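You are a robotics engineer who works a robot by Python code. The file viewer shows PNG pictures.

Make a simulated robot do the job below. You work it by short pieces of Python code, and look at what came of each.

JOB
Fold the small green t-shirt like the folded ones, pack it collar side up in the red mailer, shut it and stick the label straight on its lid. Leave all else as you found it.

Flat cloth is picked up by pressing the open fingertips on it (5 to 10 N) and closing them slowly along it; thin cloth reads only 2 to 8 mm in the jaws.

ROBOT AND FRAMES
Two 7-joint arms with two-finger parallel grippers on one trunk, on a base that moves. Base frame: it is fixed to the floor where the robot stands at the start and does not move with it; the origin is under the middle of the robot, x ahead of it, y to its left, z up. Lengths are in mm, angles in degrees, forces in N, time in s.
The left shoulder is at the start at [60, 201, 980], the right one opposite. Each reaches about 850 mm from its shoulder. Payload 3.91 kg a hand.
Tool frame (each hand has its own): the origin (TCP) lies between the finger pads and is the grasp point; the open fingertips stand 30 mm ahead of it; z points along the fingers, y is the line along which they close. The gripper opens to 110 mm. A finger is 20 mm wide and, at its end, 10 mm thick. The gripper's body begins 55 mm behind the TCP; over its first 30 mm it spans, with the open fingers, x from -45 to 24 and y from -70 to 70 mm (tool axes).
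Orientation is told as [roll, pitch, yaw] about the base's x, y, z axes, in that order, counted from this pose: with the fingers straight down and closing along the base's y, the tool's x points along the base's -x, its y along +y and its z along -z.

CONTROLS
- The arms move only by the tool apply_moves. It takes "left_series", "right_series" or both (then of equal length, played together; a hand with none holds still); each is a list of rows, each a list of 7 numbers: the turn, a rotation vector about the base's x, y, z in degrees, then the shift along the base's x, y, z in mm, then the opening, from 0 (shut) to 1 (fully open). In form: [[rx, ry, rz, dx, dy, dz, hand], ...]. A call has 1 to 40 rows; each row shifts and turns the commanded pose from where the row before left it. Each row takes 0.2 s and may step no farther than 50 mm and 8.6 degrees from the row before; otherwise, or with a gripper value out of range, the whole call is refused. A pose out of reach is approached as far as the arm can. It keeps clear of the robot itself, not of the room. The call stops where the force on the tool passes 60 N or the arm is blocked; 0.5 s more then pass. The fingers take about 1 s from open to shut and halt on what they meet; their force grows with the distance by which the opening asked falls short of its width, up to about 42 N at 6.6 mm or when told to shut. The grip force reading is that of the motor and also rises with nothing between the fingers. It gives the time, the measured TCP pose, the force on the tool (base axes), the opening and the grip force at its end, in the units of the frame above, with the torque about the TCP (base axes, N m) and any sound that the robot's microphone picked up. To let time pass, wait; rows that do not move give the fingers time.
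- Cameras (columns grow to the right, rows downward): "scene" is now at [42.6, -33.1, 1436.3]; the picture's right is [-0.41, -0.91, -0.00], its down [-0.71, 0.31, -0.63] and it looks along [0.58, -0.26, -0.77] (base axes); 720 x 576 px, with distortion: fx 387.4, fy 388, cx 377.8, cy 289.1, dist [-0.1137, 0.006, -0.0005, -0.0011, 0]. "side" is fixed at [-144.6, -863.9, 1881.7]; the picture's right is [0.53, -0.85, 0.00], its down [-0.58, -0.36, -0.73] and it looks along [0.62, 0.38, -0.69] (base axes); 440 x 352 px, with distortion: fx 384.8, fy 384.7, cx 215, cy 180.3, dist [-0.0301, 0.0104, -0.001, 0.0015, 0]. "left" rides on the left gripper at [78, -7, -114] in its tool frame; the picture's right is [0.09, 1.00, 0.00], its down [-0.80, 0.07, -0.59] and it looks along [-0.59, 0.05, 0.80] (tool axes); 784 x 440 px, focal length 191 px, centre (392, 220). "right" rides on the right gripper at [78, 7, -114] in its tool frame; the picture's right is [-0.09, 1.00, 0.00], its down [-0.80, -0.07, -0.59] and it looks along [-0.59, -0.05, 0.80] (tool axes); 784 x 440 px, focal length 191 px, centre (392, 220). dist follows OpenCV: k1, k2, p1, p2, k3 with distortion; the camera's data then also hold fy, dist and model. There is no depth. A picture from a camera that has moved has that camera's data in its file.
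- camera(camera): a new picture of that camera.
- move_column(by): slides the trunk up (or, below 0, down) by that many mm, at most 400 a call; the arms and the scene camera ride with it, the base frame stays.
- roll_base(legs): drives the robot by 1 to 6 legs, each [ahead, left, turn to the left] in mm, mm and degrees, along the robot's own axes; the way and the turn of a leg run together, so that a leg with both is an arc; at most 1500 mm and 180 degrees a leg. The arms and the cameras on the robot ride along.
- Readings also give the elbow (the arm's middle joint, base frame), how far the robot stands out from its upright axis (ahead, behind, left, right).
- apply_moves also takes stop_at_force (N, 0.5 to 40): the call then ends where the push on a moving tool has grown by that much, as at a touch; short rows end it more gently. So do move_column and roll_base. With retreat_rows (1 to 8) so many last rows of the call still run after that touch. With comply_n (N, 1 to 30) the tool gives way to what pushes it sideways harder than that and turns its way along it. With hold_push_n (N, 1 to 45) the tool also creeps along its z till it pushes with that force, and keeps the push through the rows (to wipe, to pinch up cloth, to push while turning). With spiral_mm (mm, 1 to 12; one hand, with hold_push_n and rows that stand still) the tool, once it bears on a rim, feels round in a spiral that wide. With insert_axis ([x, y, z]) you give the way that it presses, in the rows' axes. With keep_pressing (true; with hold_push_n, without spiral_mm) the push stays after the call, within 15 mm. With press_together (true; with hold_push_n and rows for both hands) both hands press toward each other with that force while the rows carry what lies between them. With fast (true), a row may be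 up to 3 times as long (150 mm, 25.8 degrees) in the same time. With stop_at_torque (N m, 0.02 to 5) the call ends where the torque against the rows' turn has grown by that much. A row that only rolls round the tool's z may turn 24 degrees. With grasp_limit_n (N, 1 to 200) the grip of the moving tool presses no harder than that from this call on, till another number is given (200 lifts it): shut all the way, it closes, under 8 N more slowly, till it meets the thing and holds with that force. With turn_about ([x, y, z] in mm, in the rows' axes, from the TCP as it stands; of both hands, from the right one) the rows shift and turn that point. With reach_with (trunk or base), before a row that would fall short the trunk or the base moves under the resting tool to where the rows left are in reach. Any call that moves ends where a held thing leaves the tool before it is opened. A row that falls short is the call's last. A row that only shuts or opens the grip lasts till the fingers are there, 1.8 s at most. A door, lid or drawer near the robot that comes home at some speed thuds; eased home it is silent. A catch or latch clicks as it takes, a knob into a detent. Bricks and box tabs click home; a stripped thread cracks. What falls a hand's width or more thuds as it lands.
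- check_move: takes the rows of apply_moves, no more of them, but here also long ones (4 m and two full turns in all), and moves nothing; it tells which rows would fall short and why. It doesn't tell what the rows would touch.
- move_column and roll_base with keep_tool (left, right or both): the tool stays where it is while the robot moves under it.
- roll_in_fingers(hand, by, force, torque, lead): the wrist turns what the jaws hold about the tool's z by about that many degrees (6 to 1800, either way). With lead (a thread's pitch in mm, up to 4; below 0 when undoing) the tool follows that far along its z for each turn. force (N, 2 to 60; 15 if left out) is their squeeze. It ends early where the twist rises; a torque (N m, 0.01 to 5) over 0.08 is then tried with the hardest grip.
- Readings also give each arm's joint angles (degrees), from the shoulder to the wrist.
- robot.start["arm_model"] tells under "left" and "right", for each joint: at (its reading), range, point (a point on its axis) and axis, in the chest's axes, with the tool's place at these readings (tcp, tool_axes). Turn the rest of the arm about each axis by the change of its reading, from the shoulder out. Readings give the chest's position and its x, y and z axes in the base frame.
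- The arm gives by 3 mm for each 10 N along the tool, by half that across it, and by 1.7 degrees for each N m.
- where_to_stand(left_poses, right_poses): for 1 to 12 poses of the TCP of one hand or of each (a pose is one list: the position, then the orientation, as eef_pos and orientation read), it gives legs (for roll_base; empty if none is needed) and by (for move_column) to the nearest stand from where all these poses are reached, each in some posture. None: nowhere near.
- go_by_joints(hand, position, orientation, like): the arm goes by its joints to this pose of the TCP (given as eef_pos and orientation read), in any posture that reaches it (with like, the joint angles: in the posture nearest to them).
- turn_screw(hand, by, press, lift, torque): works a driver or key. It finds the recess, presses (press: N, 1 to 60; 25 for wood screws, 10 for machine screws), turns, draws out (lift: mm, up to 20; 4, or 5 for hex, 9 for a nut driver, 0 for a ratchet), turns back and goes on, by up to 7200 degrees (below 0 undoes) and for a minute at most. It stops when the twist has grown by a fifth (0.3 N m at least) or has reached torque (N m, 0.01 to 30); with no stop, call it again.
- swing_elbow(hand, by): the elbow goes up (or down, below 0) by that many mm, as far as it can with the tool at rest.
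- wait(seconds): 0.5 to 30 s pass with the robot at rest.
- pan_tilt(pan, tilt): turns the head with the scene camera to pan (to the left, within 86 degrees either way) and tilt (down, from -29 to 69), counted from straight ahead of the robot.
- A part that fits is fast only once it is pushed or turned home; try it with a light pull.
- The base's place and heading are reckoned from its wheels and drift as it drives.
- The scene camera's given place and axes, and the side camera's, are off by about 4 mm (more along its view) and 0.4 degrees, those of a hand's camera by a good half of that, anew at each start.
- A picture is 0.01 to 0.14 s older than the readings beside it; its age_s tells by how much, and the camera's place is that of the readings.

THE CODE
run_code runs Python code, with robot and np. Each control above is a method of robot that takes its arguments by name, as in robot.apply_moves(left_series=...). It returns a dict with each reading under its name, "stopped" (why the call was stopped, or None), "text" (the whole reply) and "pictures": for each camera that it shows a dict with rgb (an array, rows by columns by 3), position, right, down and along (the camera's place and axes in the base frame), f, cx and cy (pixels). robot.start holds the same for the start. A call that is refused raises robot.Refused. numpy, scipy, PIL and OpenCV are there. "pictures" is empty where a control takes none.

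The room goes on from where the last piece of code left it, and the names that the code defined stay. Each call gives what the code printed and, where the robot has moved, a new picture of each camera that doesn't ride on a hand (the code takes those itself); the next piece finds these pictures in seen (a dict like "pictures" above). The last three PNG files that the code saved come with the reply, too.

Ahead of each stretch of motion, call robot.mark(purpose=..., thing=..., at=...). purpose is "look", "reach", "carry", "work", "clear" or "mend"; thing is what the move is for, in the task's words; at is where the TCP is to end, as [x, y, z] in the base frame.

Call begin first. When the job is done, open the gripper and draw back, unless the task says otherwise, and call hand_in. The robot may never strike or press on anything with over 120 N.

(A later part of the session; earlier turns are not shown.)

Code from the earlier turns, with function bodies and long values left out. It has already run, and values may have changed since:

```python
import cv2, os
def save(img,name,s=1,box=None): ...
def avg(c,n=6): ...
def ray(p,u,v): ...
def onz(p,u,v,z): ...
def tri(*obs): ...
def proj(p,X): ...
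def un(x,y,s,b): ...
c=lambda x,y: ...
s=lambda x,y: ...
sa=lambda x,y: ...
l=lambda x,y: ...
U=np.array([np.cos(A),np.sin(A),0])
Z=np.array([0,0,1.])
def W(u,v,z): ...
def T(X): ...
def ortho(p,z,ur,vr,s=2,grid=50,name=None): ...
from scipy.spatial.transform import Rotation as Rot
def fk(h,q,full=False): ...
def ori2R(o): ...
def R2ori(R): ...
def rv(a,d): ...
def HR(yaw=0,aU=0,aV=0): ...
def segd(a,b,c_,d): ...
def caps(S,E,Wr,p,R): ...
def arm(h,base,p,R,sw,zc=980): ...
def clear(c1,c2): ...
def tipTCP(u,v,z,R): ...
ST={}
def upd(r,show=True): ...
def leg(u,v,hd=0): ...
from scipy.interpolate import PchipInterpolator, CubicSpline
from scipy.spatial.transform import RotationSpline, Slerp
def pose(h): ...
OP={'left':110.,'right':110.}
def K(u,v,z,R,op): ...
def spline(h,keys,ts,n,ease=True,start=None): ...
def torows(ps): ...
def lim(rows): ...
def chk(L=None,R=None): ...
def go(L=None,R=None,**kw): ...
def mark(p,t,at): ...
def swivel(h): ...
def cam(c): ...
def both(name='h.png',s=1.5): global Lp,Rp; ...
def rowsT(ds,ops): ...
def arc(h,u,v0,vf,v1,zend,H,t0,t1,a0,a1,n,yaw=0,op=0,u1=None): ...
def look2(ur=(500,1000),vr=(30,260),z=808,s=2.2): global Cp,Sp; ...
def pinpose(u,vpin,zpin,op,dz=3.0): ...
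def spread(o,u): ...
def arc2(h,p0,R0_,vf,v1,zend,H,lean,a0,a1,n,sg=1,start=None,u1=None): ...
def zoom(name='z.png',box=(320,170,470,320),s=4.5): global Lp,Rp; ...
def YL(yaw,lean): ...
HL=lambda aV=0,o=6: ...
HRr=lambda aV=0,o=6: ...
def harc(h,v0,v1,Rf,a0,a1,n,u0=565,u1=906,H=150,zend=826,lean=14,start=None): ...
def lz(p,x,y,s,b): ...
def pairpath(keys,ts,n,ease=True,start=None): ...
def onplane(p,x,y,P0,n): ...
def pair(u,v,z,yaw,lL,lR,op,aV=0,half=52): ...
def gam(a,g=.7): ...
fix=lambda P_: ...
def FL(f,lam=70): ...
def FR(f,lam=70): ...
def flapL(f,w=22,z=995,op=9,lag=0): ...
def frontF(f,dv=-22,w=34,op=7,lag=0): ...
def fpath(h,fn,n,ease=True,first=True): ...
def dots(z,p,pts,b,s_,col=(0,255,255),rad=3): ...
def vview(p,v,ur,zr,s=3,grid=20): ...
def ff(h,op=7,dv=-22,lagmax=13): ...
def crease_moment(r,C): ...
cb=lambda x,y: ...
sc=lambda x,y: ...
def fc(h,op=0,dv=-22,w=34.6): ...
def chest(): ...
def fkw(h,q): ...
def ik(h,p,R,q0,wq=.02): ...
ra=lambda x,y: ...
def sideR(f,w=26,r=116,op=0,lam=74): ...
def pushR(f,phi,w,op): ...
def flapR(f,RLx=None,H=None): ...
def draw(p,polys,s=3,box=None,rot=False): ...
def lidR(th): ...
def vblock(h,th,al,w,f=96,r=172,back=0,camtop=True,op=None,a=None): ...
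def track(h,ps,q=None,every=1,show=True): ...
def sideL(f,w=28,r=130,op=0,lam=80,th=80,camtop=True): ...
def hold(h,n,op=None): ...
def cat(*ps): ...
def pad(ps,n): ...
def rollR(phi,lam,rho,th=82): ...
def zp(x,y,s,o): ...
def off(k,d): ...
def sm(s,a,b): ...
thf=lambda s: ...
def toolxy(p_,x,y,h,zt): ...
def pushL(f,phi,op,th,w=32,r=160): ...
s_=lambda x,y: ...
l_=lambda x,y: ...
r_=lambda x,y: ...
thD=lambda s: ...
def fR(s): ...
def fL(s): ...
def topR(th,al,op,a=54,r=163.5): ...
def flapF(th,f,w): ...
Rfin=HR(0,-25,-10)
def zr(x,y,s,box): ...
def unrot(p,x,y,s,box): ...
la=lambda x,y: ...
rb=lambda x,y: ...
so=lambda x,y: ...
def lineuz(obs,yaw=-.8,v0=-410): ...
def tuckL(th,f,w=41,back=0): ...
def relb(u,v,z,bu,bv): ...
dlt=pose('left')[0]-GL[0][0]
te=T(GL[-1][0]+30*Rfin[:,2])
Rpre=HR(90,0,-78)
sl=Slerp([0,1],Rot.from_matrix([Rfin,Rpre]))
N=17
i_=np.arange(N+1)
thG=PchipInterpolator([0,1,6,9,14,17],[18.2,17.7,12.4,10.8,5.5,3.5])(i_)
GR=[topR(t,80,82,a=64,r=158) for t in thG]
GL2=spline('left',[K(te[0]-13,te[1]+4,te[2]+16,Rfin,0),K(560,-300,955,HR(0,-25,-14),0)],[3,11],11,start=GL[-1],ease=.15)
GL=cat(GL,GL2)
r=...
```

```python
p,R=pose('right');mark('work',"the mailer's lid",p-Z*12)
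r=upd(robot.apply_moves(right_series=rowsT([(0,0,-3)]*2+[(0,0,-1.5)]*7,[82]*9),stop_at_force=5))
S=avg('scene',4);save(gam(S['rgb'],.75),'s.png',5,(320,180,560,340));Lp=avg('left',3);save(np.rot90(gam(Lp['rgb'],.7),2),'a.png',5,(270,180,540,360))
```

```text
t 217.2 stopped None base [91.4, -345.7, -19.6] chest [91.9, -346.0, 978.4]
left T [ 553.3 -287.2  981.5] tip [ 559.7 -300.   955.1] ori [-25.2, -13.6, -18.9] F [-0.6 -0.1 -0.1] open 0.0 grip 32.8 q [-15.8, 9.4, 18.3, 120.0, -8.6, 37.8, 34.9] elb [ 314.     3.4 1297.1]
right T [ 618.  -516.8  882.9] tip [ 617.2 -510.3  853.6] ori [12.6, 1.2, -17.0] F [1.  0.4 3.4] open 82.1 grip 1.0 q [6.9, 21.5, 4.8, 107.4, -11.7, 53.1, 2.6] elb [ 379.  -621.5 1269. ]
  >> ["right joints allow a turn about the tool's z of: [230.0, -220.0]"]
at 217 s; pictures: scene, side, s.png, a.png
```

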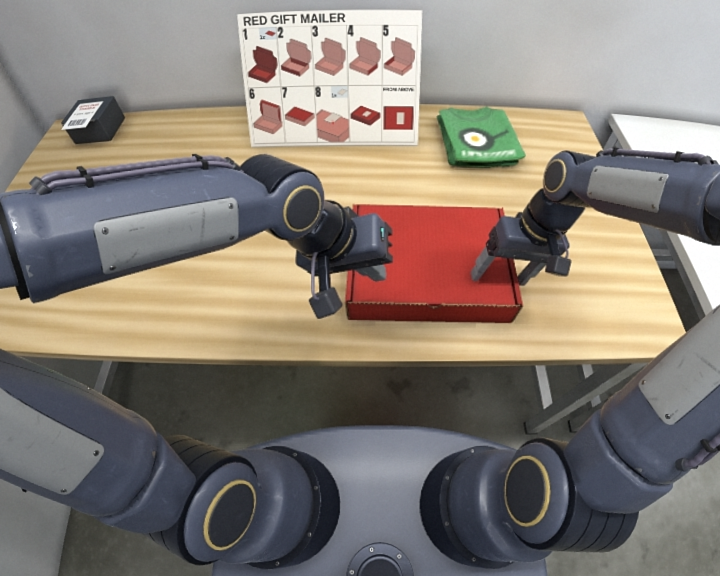

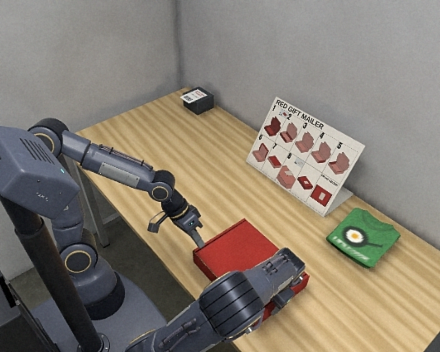

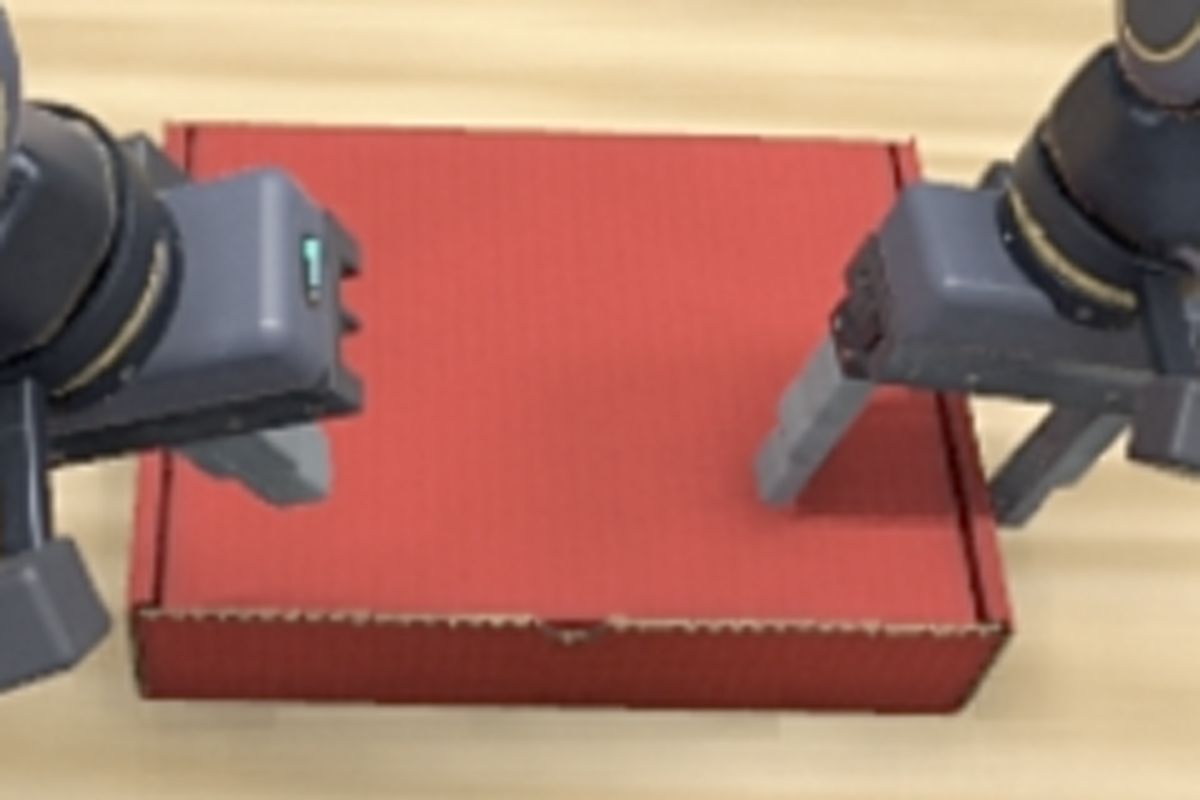

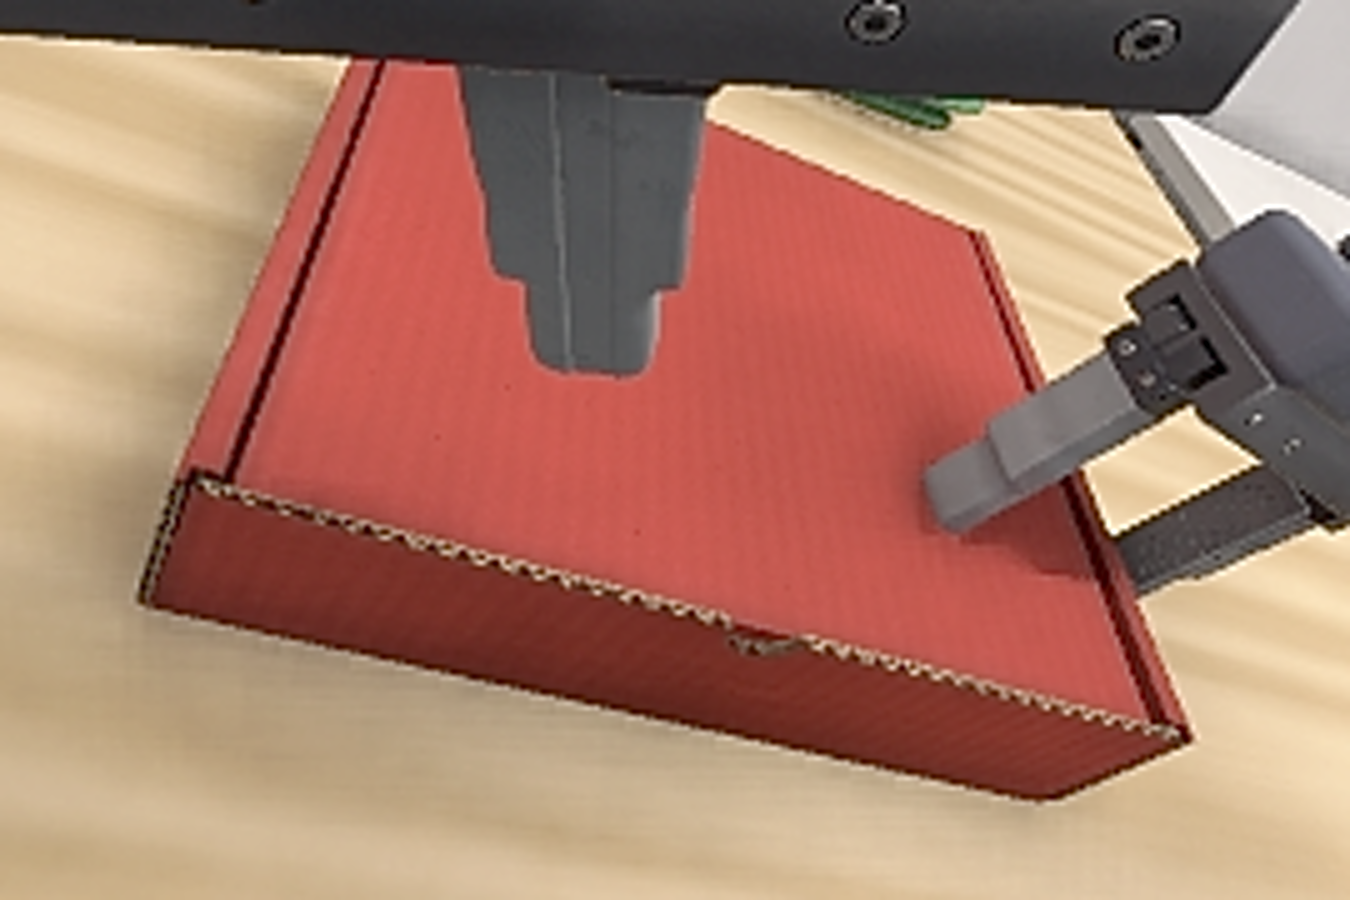

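```python
p,R=pose('right');tp=T(p+30*R[:,2])
PR=spline('right',[K(tp[0],tp[1],tp[2]+26,R,82),K(612,-530,975,HR(0,8,0),36)],[3,9],10)
r=chk(None,PR)
mark('clear',"the mailer's lid",PR[-1][0])
r=go(None,PR)
S=avg('scene',4);save(gam(S['rgb'],.75),'s.png',5,(320,180,560,340));Lp=avg('left',3);save(np.rot90(gam(Lp['rgb'],.7),2),'a.png',5,(270,180,540,360))
Rp=avg('right',3);save(np.rot90(gam(Rp['rgb'],.7),2),'b.png',3,(150,150,500,380))
```

```text
R (np.float64(22.4), np.float64(1.0))
every row is in reach
t 220.0 stopped None base [91.4, -345.7, -19.6] chest [91.9, -346.1, 978.4]
left T [ 553.3 -287.3  981.5] tip [ 559.7 -300.1  955.1] ori [-25.2, -13.6, -18.9] F [-0.4  0.1 -0.1] open 0.0 grip 33.0 q [-15.8, 9.4, 18.3, 120.0, -8.6, 37.8, 34.9] elb [ 314.     3.4 1297.1]
right T [ 612.  -534.1 1003.6] tip [ 612.1 -530.2  973.9] ori [7.6, 0.0, -19.2] F [0.3 0.1 0.2] open 35.0 grip 0.0 q [1.3, 10.0, 5.7, 98.2, -14.0, 73.3, 8.3] elb [ 314.4 -615.2 1291. ]
  >> ["right joints allow a turn about the tool's z of: [170.0, -180.0]"]
at 220 s; pictures: scene, side, s.png, a.png, b.png
```

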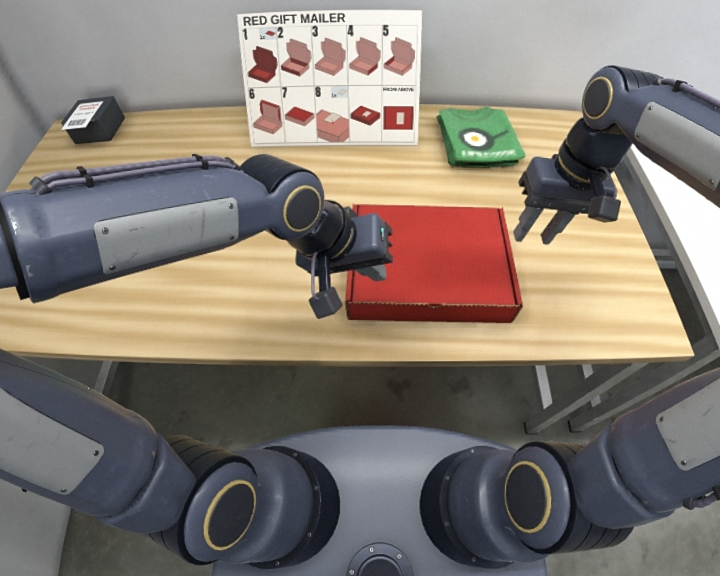

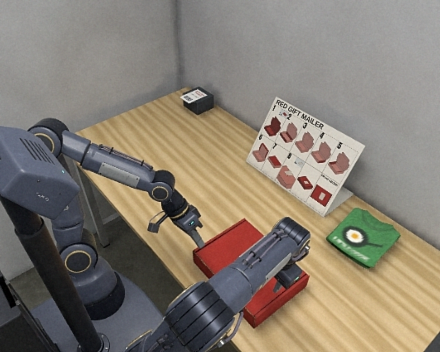

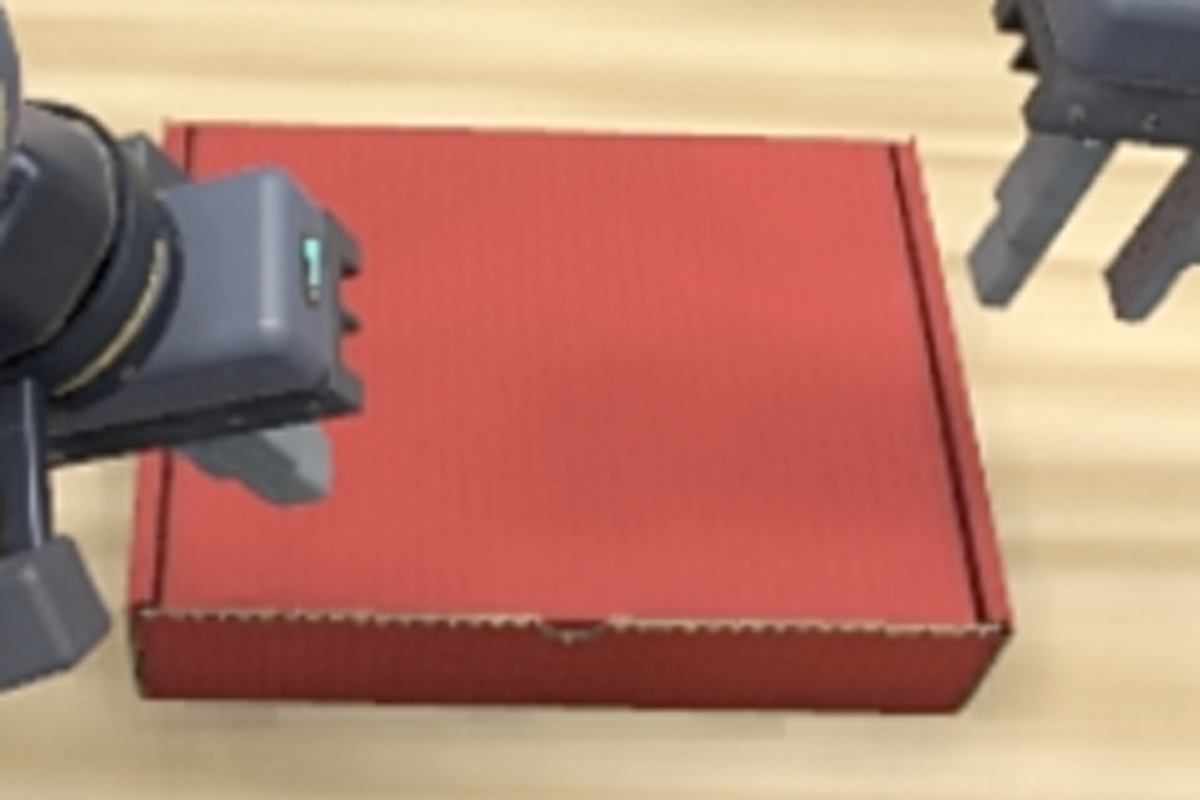

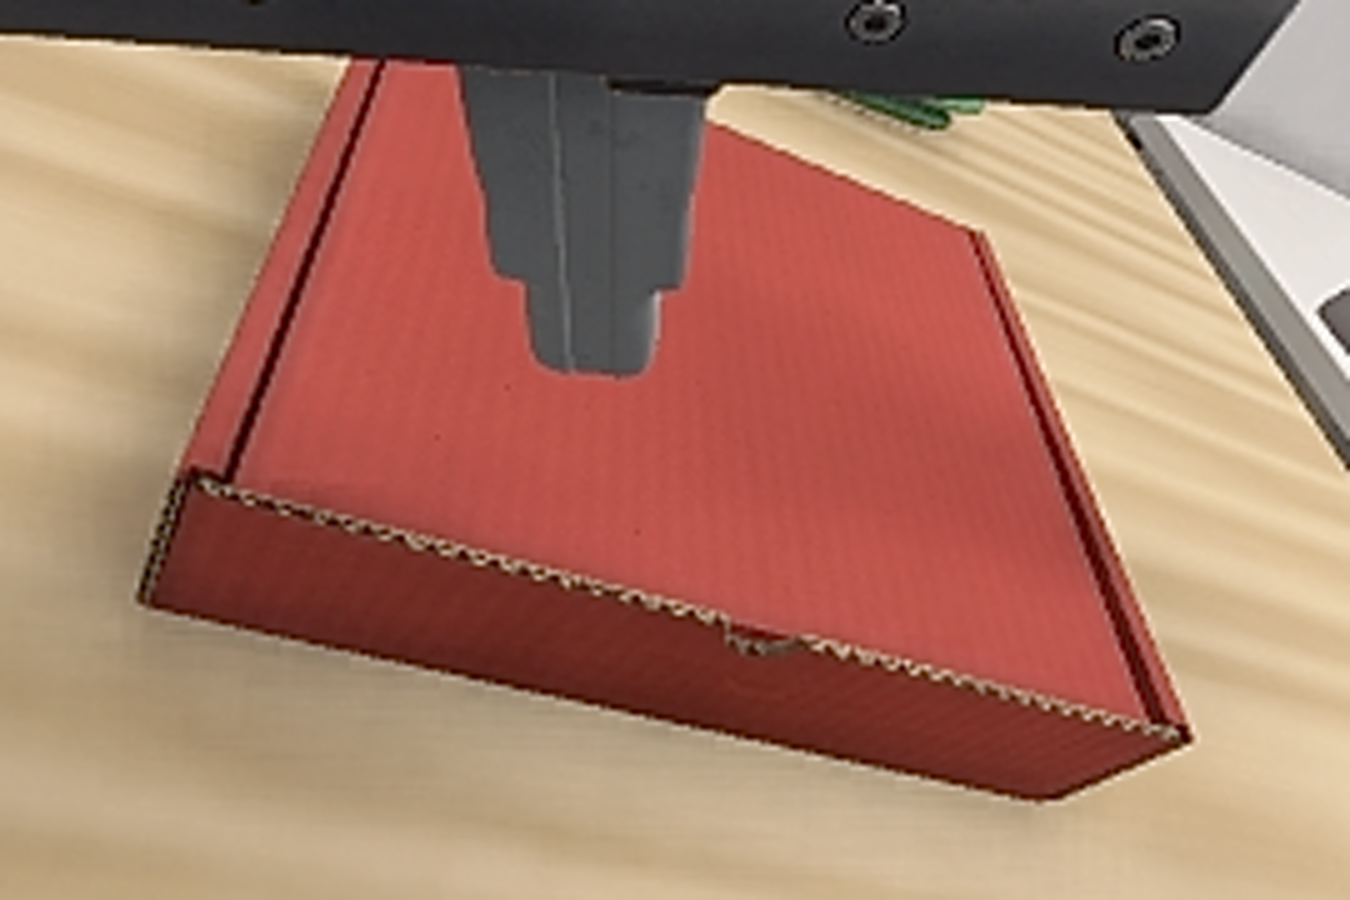

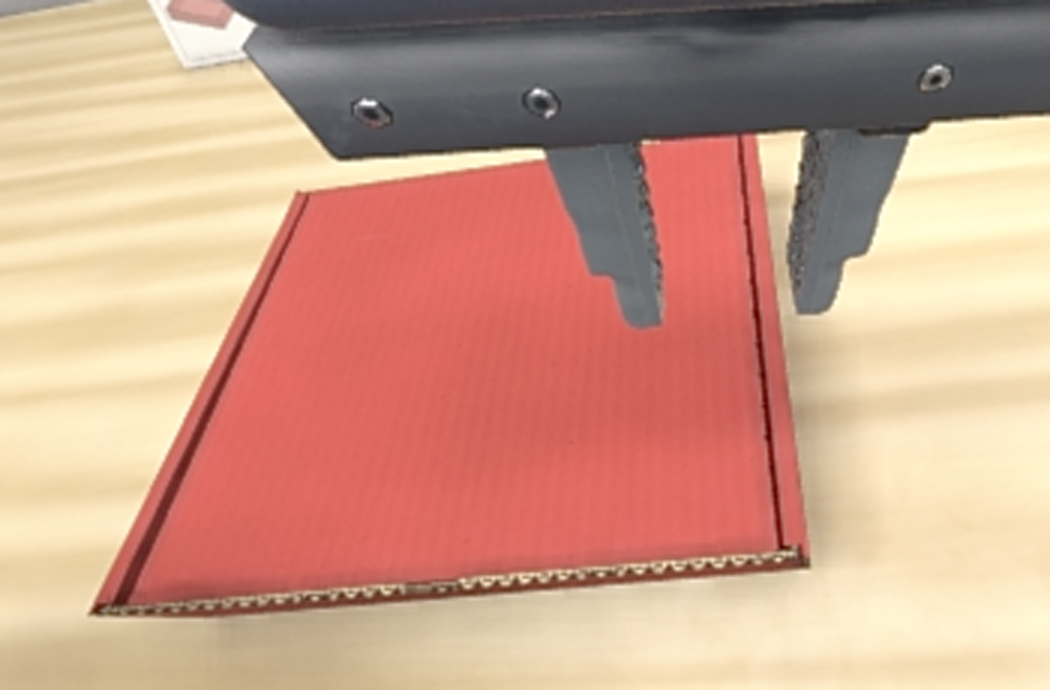

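```python
S=avg('scene',8);Sd=avg('side',8)
a=cv2.resize(S['rgb'][85:155,50:135],None,fx=10,fy=10,interpolation=cv2.INTER_CUBIC);b=cv2.resize(Sd['rgb'][75:125,170:225],None,fx=14,fy=14,interpolation=cv2.INTER_CUBIC)
save(np.hstack([a,b]),'s.png')
save(S['rgb'],'c.png',7,(240,85,425,150))
kp=K(900,76,950,HR(90,0,-78),0)
q0=np.array(ST['left_joint angles'],float)
qb,e=ik('left',kp[0],kp[1],np.array([25,45,15,95,-25,-45,45.]));print(np.round(qb),e)
for s in np.linspace(0,1,9):
    p,R,pts_=fkw('left',q0+(qb-q0)*s);print(np.round(T(p+30*R[:,2])),'wrist',np.round(T(pts_[5])),'elb',np.round(T(pts_[3])))
```

```text
[ 40.  38.  28.  94. -22. -26.  70.] 0.01047077661558456
[ 558. -299.  956.] wrist [ 508. -199. 1162.] elb [ 314.    5. 1297.]
[ 619. -291.  958.] wrist [ 542. -181. 1151.] elb [ 336.    7. 1292.]
[ 679. -271.  960.] wrist [ 574. -158. 1137.] elb [ 357.   13. 1284.]
[ 736. -240.  961.] wrist [ 603. -129. 1120.] elb [ 377.   23. 1273.]
[ 789. -196.  962.] wrist [ 628.  -96. 1101.] elb [ 394.   37. 1259.]
[ 833. -142.  961.] wrist [ 648.  -58. 1078.] elb [ 408.   55. 1242.]
[868. -77. 958.] wrist [ 662.  -16. 1054.] elb [ 417.   76. 1224.]
[891.  -4. 955.] wrist [ 670.   29. 1027.] elb [ 422.   98. 1203.]
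[900.  76. 950.] wrist [670.  76. 999.] elb [ 421.  122. 1181.]
at 220 s; pictures: s.png, c.png
```

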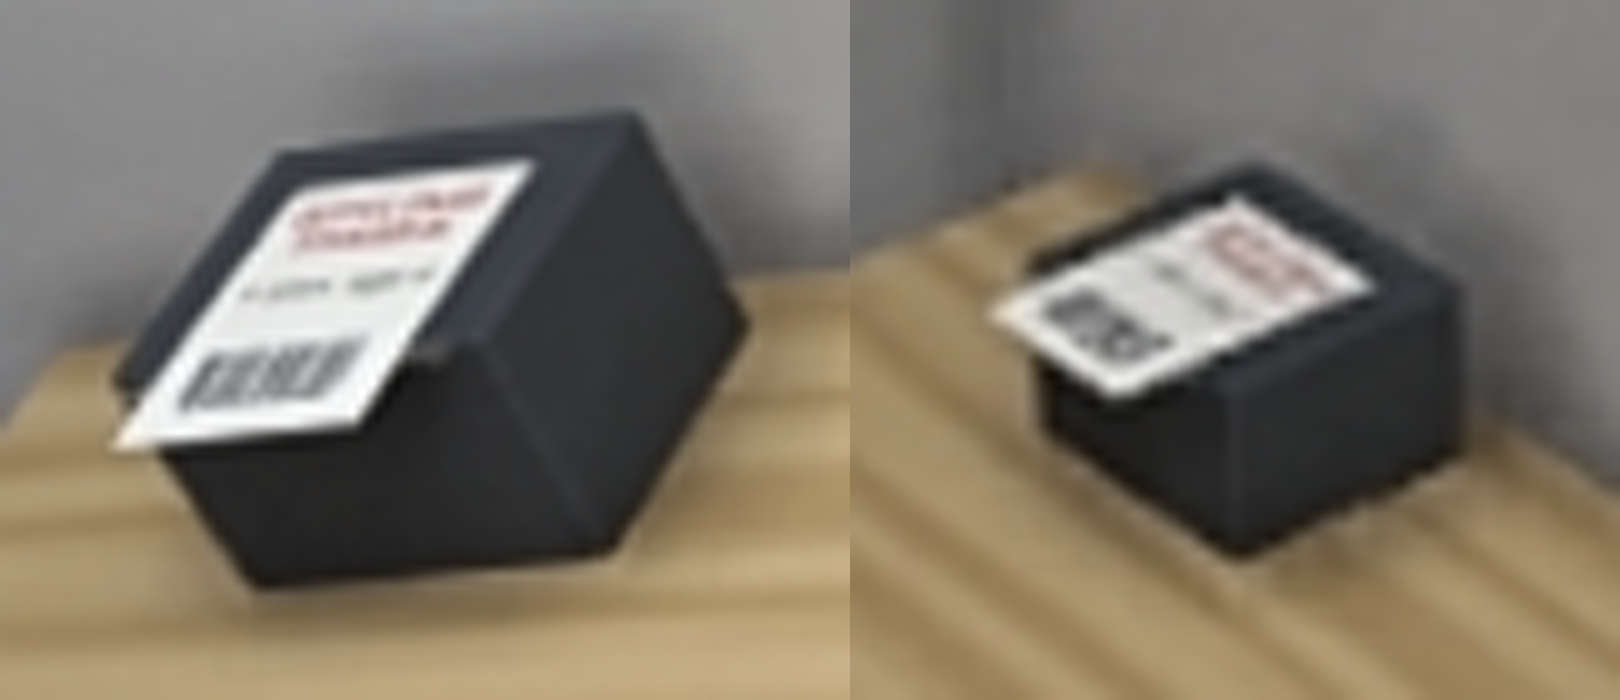

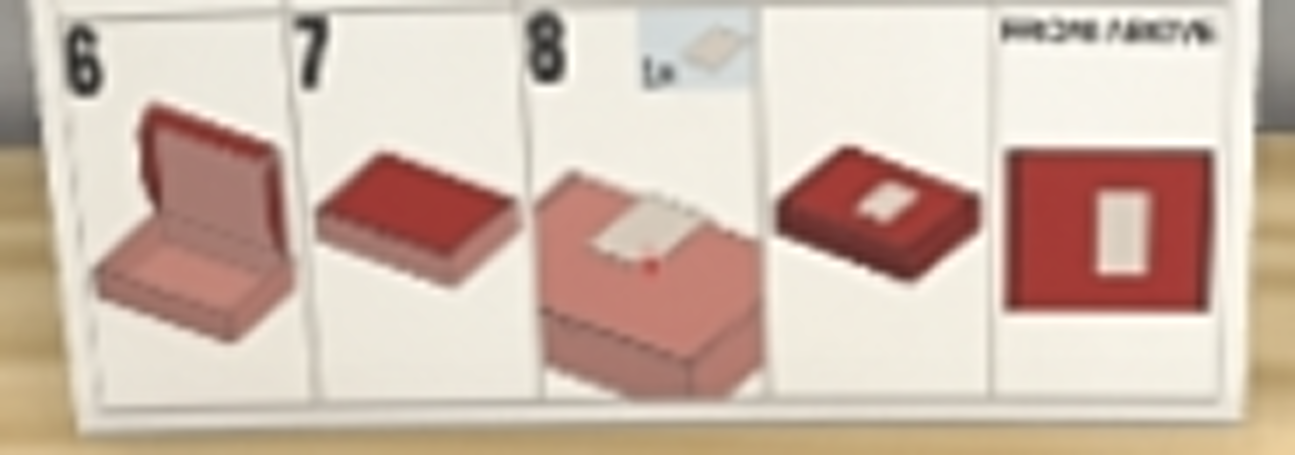

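```python
S=avg('scene',12)
im=S['rgb'].astype(float)
from scipy.ndimage import map_coordinates
def prof(p0,p1,ch,n=400,wd=(0,0)):
    t=np.linspace(0,1,n);out=0
    for k in np.linspace(-1,1,7):
        out=out+map_coordinates(im[...,ch],[p0[1]+(p1[1]-p0[1])*t+k*wd[1],p0[0]+(p1[0]-p0[0])*t+k*wd[0]],order=3)/7
    return t,out
def edges(p0,p1,wd):
    t,g=prof(p0,p1,1,wd=wd);lo=np.percentile(g,20);hi=np.percentile(g,90);m=(lo+hi)/2
    i=np.where(np.diff(np.sign(g-m))!=0)[0];return t[i]
e=edges((380,118),(416,118),(0,2.5))*36+380;print(e,'offset right mm',((e[1]+e[2])/2-(e[0]+e[3])/2)/(e[3]-e[0])*299,'w',(e[2]-e[1])/(e[3]-e[0])*299)
e=edges((400,104.5),(400,133),(2,0))*28.5+104.5;print(e,'offset front mm',((e[1]+e[2])/2-(e[0]+e[3])/2)/(e[3]-e[0])*224,'l',(e[2]-e[1])/(e[3]-e[0])*224)
save(S['rgb'],'c.png',16,(345,95,422,140))
ortho(S,864,(520,830),(-580,-210),3,50,'o.png')
```

```text
[383.1 396.3 403.3 412.8] offset right mm 18.57424242424268 w 69.76666666666627
[105.7 112.1 123.5 129.1] offset front mm 3.76758409785929 l 109.6024464831805
at 220 s; pictures: c.png, o.png
```

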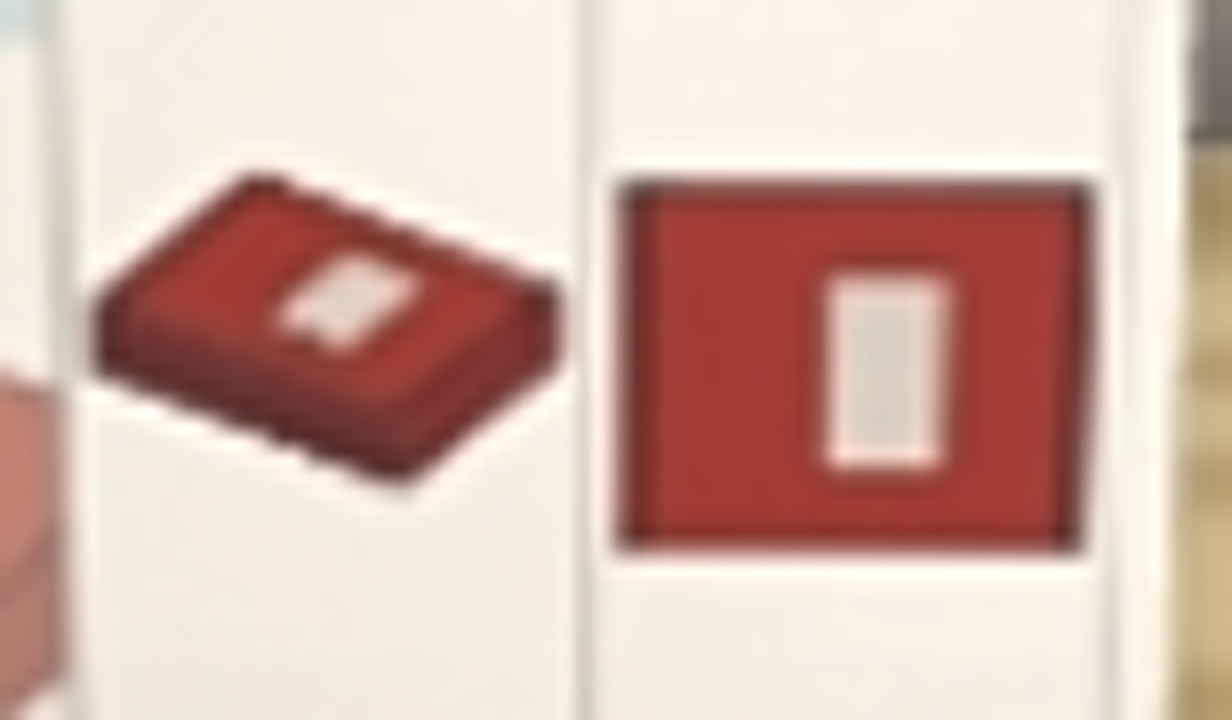

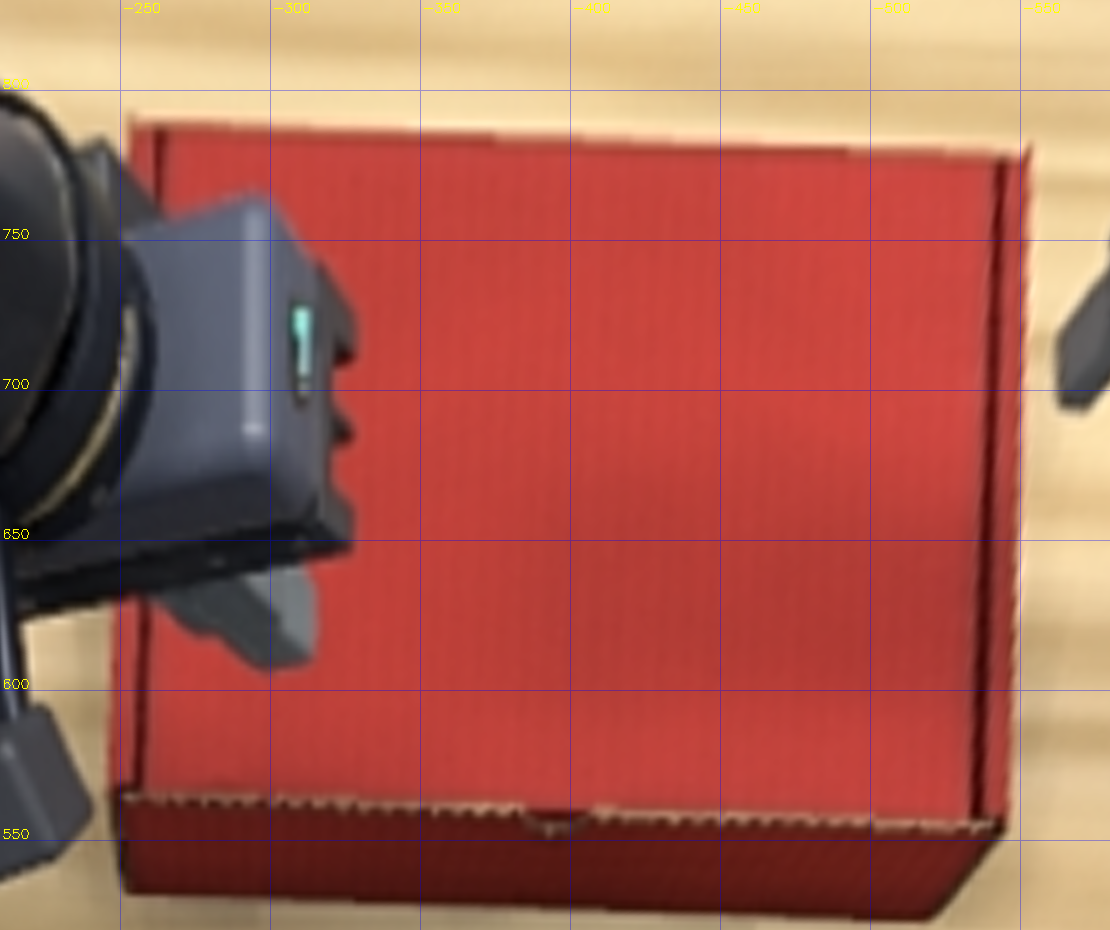

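```python
s_=lambda x,y:(S,*zp(x,y,10,(50,85)));d_=lambda x,y:(Sd,*zp(x-850,y,14,(170,75)))
for nm,(x,y) in dict(FL=(255,590),FR=(610,555),BR=(750,325)).items(): print(nm,T(onz(*s_(x,y),800)))
b=onz(*s_(610,555),800);o,d=ray(*s_(477,335));t=((b-o)[:2]@d[:2])/(d[:2]@d[:2]);print('top of FR edge',T(o+t*d))
for nm,(a,b) in dict(nl=((113,448),(987,318)),nr=((360,427),(1118,397)),fr=((537,158),(1373,287)),fl=((290,187),(1237,195)),dFRbot=((610,555),(1238,563)),dFRtop=((477,335),(1232,380))).items():
    X,e=tri(s_(*a),d_(*b));print(nm,T(X),e,'z878',T(onz(*s_(*a),878)))
```

```text
FL [1124.4  553.1  800. ]
FR [1125.2  437.2  800. ]
BR [1232.9  437.5  800. ]
top of FR edge [1125.3  437.1  872.9]
nl [1008.8  456.3  928.6] [2.9, 2.9] z878 [1083.6  527.3  878. ]
nr [1019.9  397.5  920.5] [4.3, 4.3] z878 [1080.2  448.2  878. ]
fr [1121.2  390.5  927.1] [3.8, 3.8] z878 [1202.6  451.4  878. ]
fl [1121.2  465.   928. ] [4.6, 4.6] z878 [1203.2  532.4  878. ]
dFRbot [1049.7  376.1  855.6] [2.8, 2.8] z878 [1014.8  345.6  878. ]
dFRtop [1055.3  382.   920.1] [4.6, 4.6] z878 [1117.   430.3  878. ]
at 220 s; pictures: none, as the robot has not moved
```

```python
kp=K(900,104,930,HR(90,0,-80),0)
qb,e=ik('left',kp[0],kp[1],np.array([35,42,20,92,-25,-35,60.]));print(np.round(qb),e)
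mark('reach','the label',kp[0]+W(61,387,0))
r=upd(robot.go_by_joints(hand='left',position=[float(x) for x in kp[0]],orientation=[float(x) for x in R2ori(kp[1])],like=[float(x) for x in qb]))
print(leg(260,90))
```

```text
[ 45.  42.  29.  91. -32. -28.  76.] 0.008825789292937154
t 223.3 stopped None base [91.4, -345.7, -19.6] chest [92.6, -345.6, 979.3]
left T [870.2 104.3 935.6] tip [899.7 104.3 930.4] ori [-80.0, 0.1, 71.1] F [ 0.4 -0.3 -1.1] open 0.0 grip 32.7 q [46.3, 42.3, 30.8, 91.7, -31.2, -27.8, 74.4] elb [ 418.2  143.  1158. ]
right T [ 611.9 -533.4 1003.9] tip [ 611.9 -529.5  974.2] ori [7.6, 0.0, -19.2] F [0.3 0.3 0. ] open 35.0 grip 0.1 q [1.3, 9.9, 5.7, 98.4, -14.0, 73.1, 8.3] elb [ 314.4 -615.2 1292. ]
[59.00323630466888, 387.42486060976574, 0.6000000000000014]
at 223 s; pictures: scene, side
```

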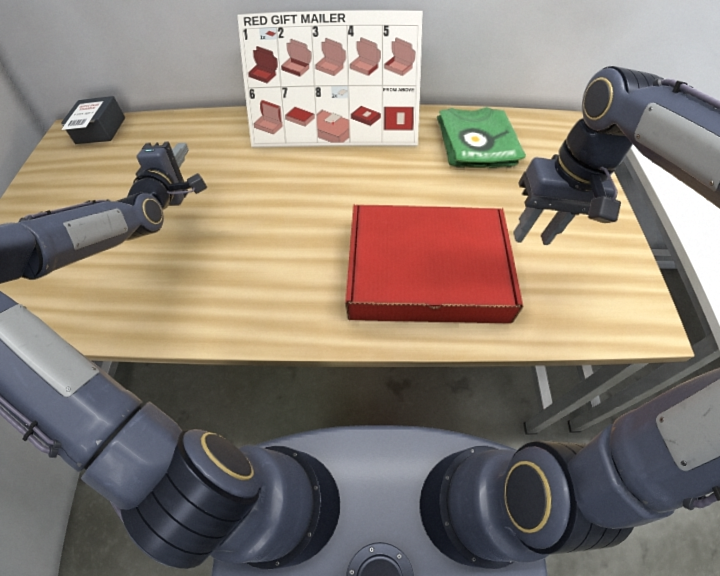

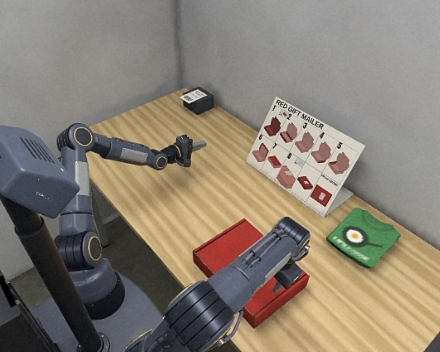

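```python
S_old=S
r=upd(robot.roll_base(legs=[leg(260,90)]))
S=avg('scene',8);Lp=avg('left',4)
save(Lp['rgb'],'a.png',2)
px=proj(S,W(1140,490,880))[0];print(px,T(S['position']))
bx=(int(px[0])-55,int(px[1])-45,int(px[0])+55,int(px[1])+65);print(bx);save(S['rgb'],'s.png',9,bx)
```

```text
t 225.8 stopped None base [270.5, 8.3, -18.1] chest [273.2, 4.8, 979.3]
left T [917.5 508.8 936.4] tip [947.1 509.5 931.2] ori [-80.0, 0.1, 72.3] F [ 0.5 -0.2 -0.3] open 0.0 grip 32.9 q [46.2, 42.2, 30.8, 91.8, -31.1, -27.8, 74.3] elb [ 465.3  537.8 1158. ]
right T [ 674.2 -134.1 1003.9] tip [ 674.1 -130.1  974.2] ori [7.6, 0.0, -17.9] F [-0.3 -0.2 -0.1] open 35.0 grip 0.0 q [1.4, 10.0, 5.7, 98.4, -14.0, 73.1, 8.3] elb [ 378.8 -221.7 1292. ]
[221.2 113.6] [ 297.    93.9 1426.7]
(166, 68, 276, 178)
at 226 s; pictures: scene, side, a.png, s.png
```

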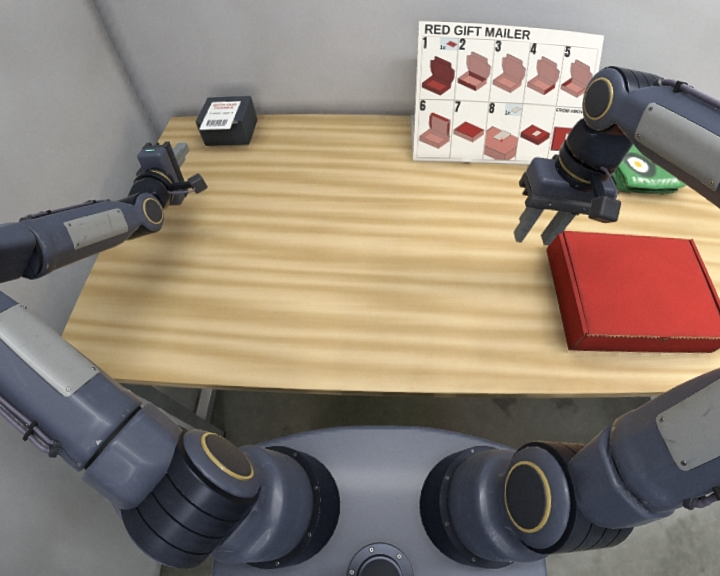

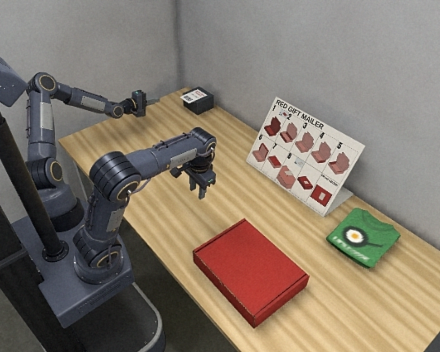

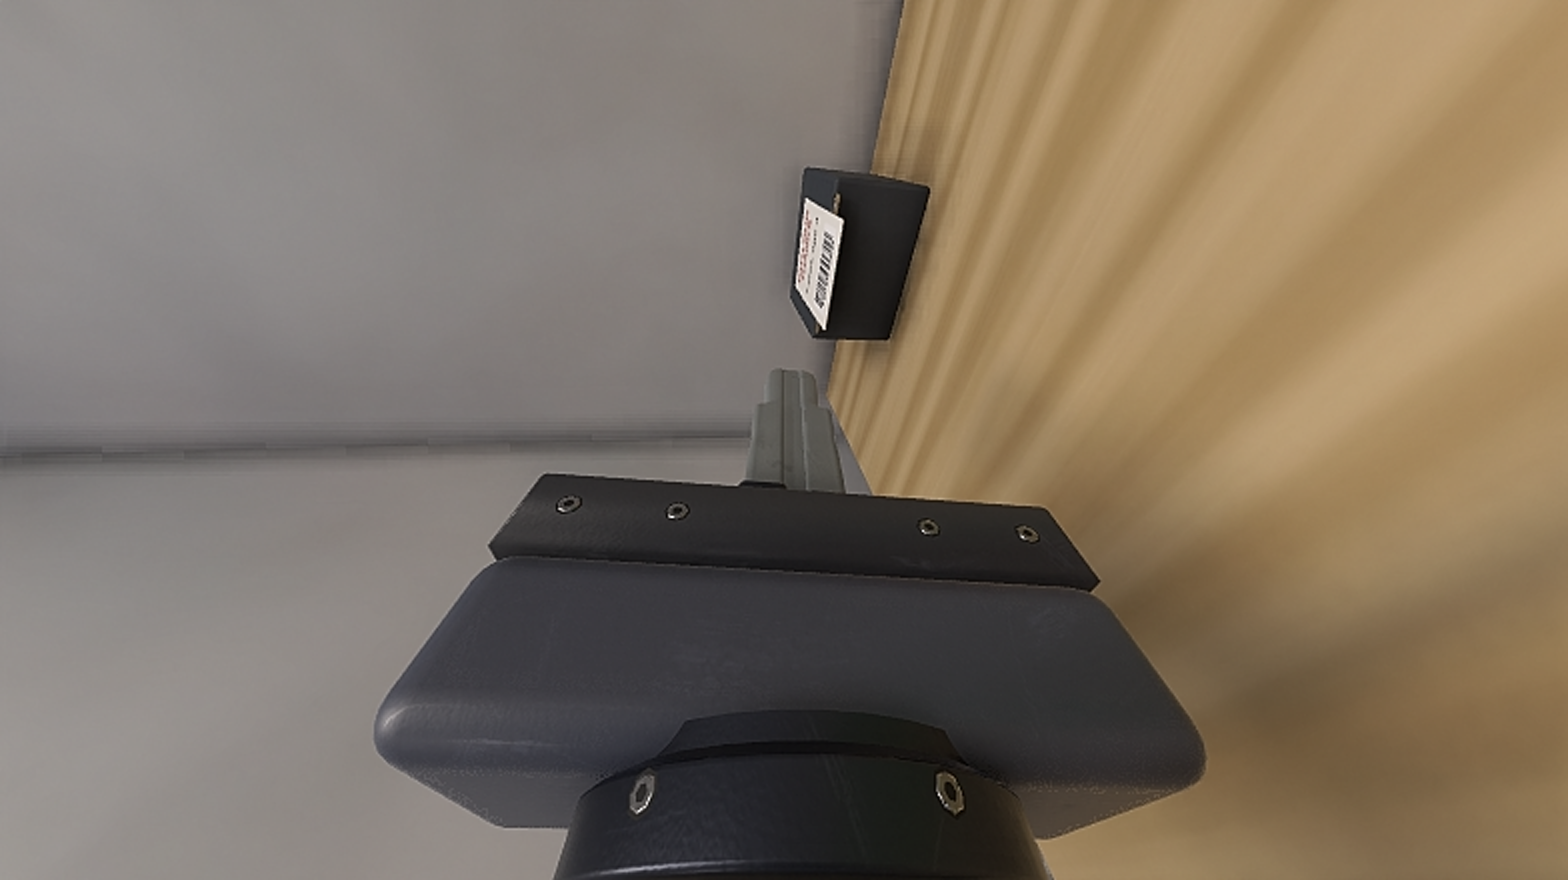

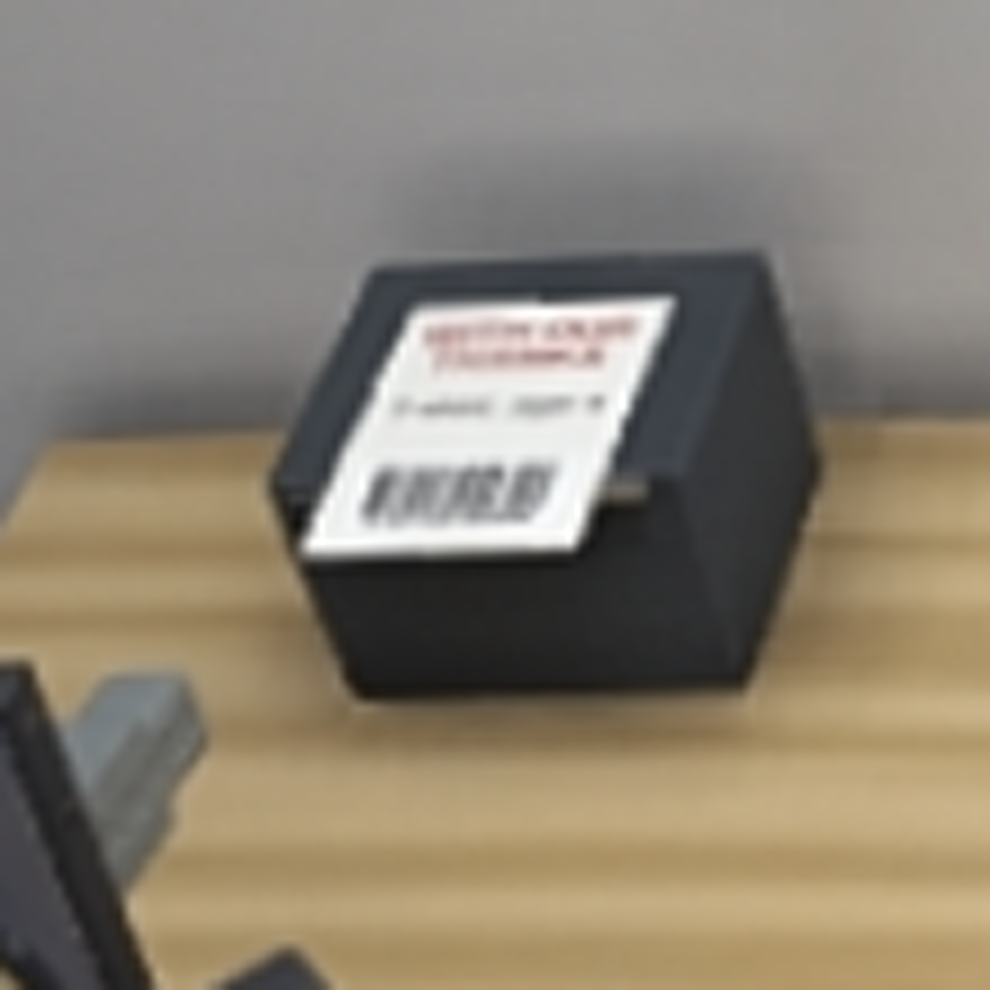

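```python
save(gam(Lp['rgb'],.7),'a.png',10,(385,75,475,180))
```

```text
at 226 s; pictures: a.png
```

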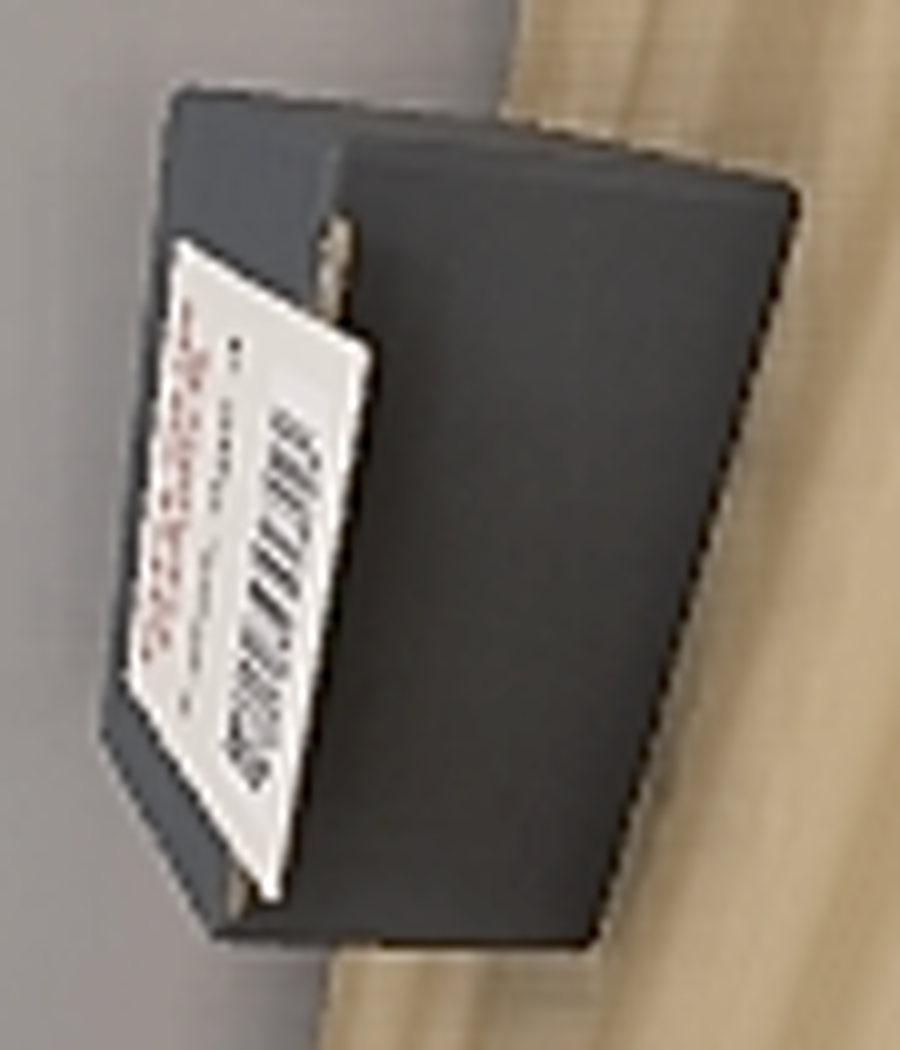

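```python
s_=lambda x,y:(S,*zp(x,y,9,(166,68)));l_=lambda x,y:(Lp,*zp(x,y,10,(385,75)))
pts=dict(nl=((301,557),(274,905)),nr=((578,549),(373,347)),fr=((676,296),(178,238)),fl=((411,304),(125,688)),barR=((645,490),(340,215)),FRtop=((682,478),(338,145)),FLtop=((272,488),(215,937)),FRbot=((748,690),(800,190)),FLbot=((356,700),(595,945)))
LP={}
for nm,(a,b) in pts.items():
    X,e=tri(s_(*a),l_(*b));LP[nm]=X;print(nm,T(X),e)
```

```text
nl [1092.2  540.1  870.7] [3.1, 3.1]
nr [1099.   464.2  866.6] [2.5, 2.5]
fr [1217.1  464.   868.7] [2.7, 2.7]
fl [1214.   543.1  870.8] [3.1, 3.1]
barR [1125.3  451.6  866.3] [2.2, 2.2]
FRtop [1132.   443.3  865.7] [2.8, 2.8]
FLtop [1125.3  559.2  870. ] [3.4, 3.4]
FRbot [1136.8  444.3  790.4] [1.6, 1.6]
FLbot [1134.   563.9  792.1] [2.5, 2.5]
at 226 s; pictures: none, as the robot has not moved
```

```python
for nm in('nl','nr','fr','fl'): print(nm,T(onz(*s_(*pts[nm][0]),878)))
L0=Lp;pts0=pts
Rg=HR(90,0,-84)
OP['left']=0
PL=spline('left',[K(1010,499,897,HR(90,0,-82.5),26),K(1048,496,882,Rg,26)],[1.3,2],8)
PL=[PL[0]]+[(p,R,max(o,16)) for p,R,o in PL[1:]]
r=chk(PL)
mark('reach','the label',PL[-1][0]+U*50)
r=go(PL)
Lp=avg('left',4);S=avg('scene',6)
save(gam(Lp['rgb'],.7),'a.png',5,(330,50,530,290));save(S['rgb'],'s.png',9,(150,78,270,198))
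```

```text
nl [1080.9  530.6  878. ]
nr [1080.1  453.8  878. ]
fr [1198.9  454.7  878. ]
fl [1200.3  533.6  878. ]
L (np.float64(19.4), np.float64(0.7))
every row is in reach
t 228.0 stopped None base [270.4, 8.2, -18.1] chest [273.8, 5.1, 979.3]
left T [1018.2  496.4  884. ] tip [1048.   496.4  880.9] ori [-84.1, 0.1, 70.9] F [ 0.7 -0.4 -0.8] open 26.0 grip 0.1 q [38.9, 62.8, 33.0, 66.5, -40.3, -24.4, 75.3] elb [ 542.2  529.4 1060. ]
right T [ 674.5 -133.5 1003.6] tip [ 674.4 -129.5  973.9] ori [7.6, 0.0, -17.8] F [ 0.4 -0.1  0.4] open 35.0 grip 0.1 q [1.4, 9.9, 5.7, 98.5, -14.0, 73.0, 8.2] elb [ 378.8 -221.7 1292. ]
  >> ["left joints allow a turn about the tool's z of: [360.0, -280.0]"]
at 228 s; pictures: scene, side, a.png, s.png
```

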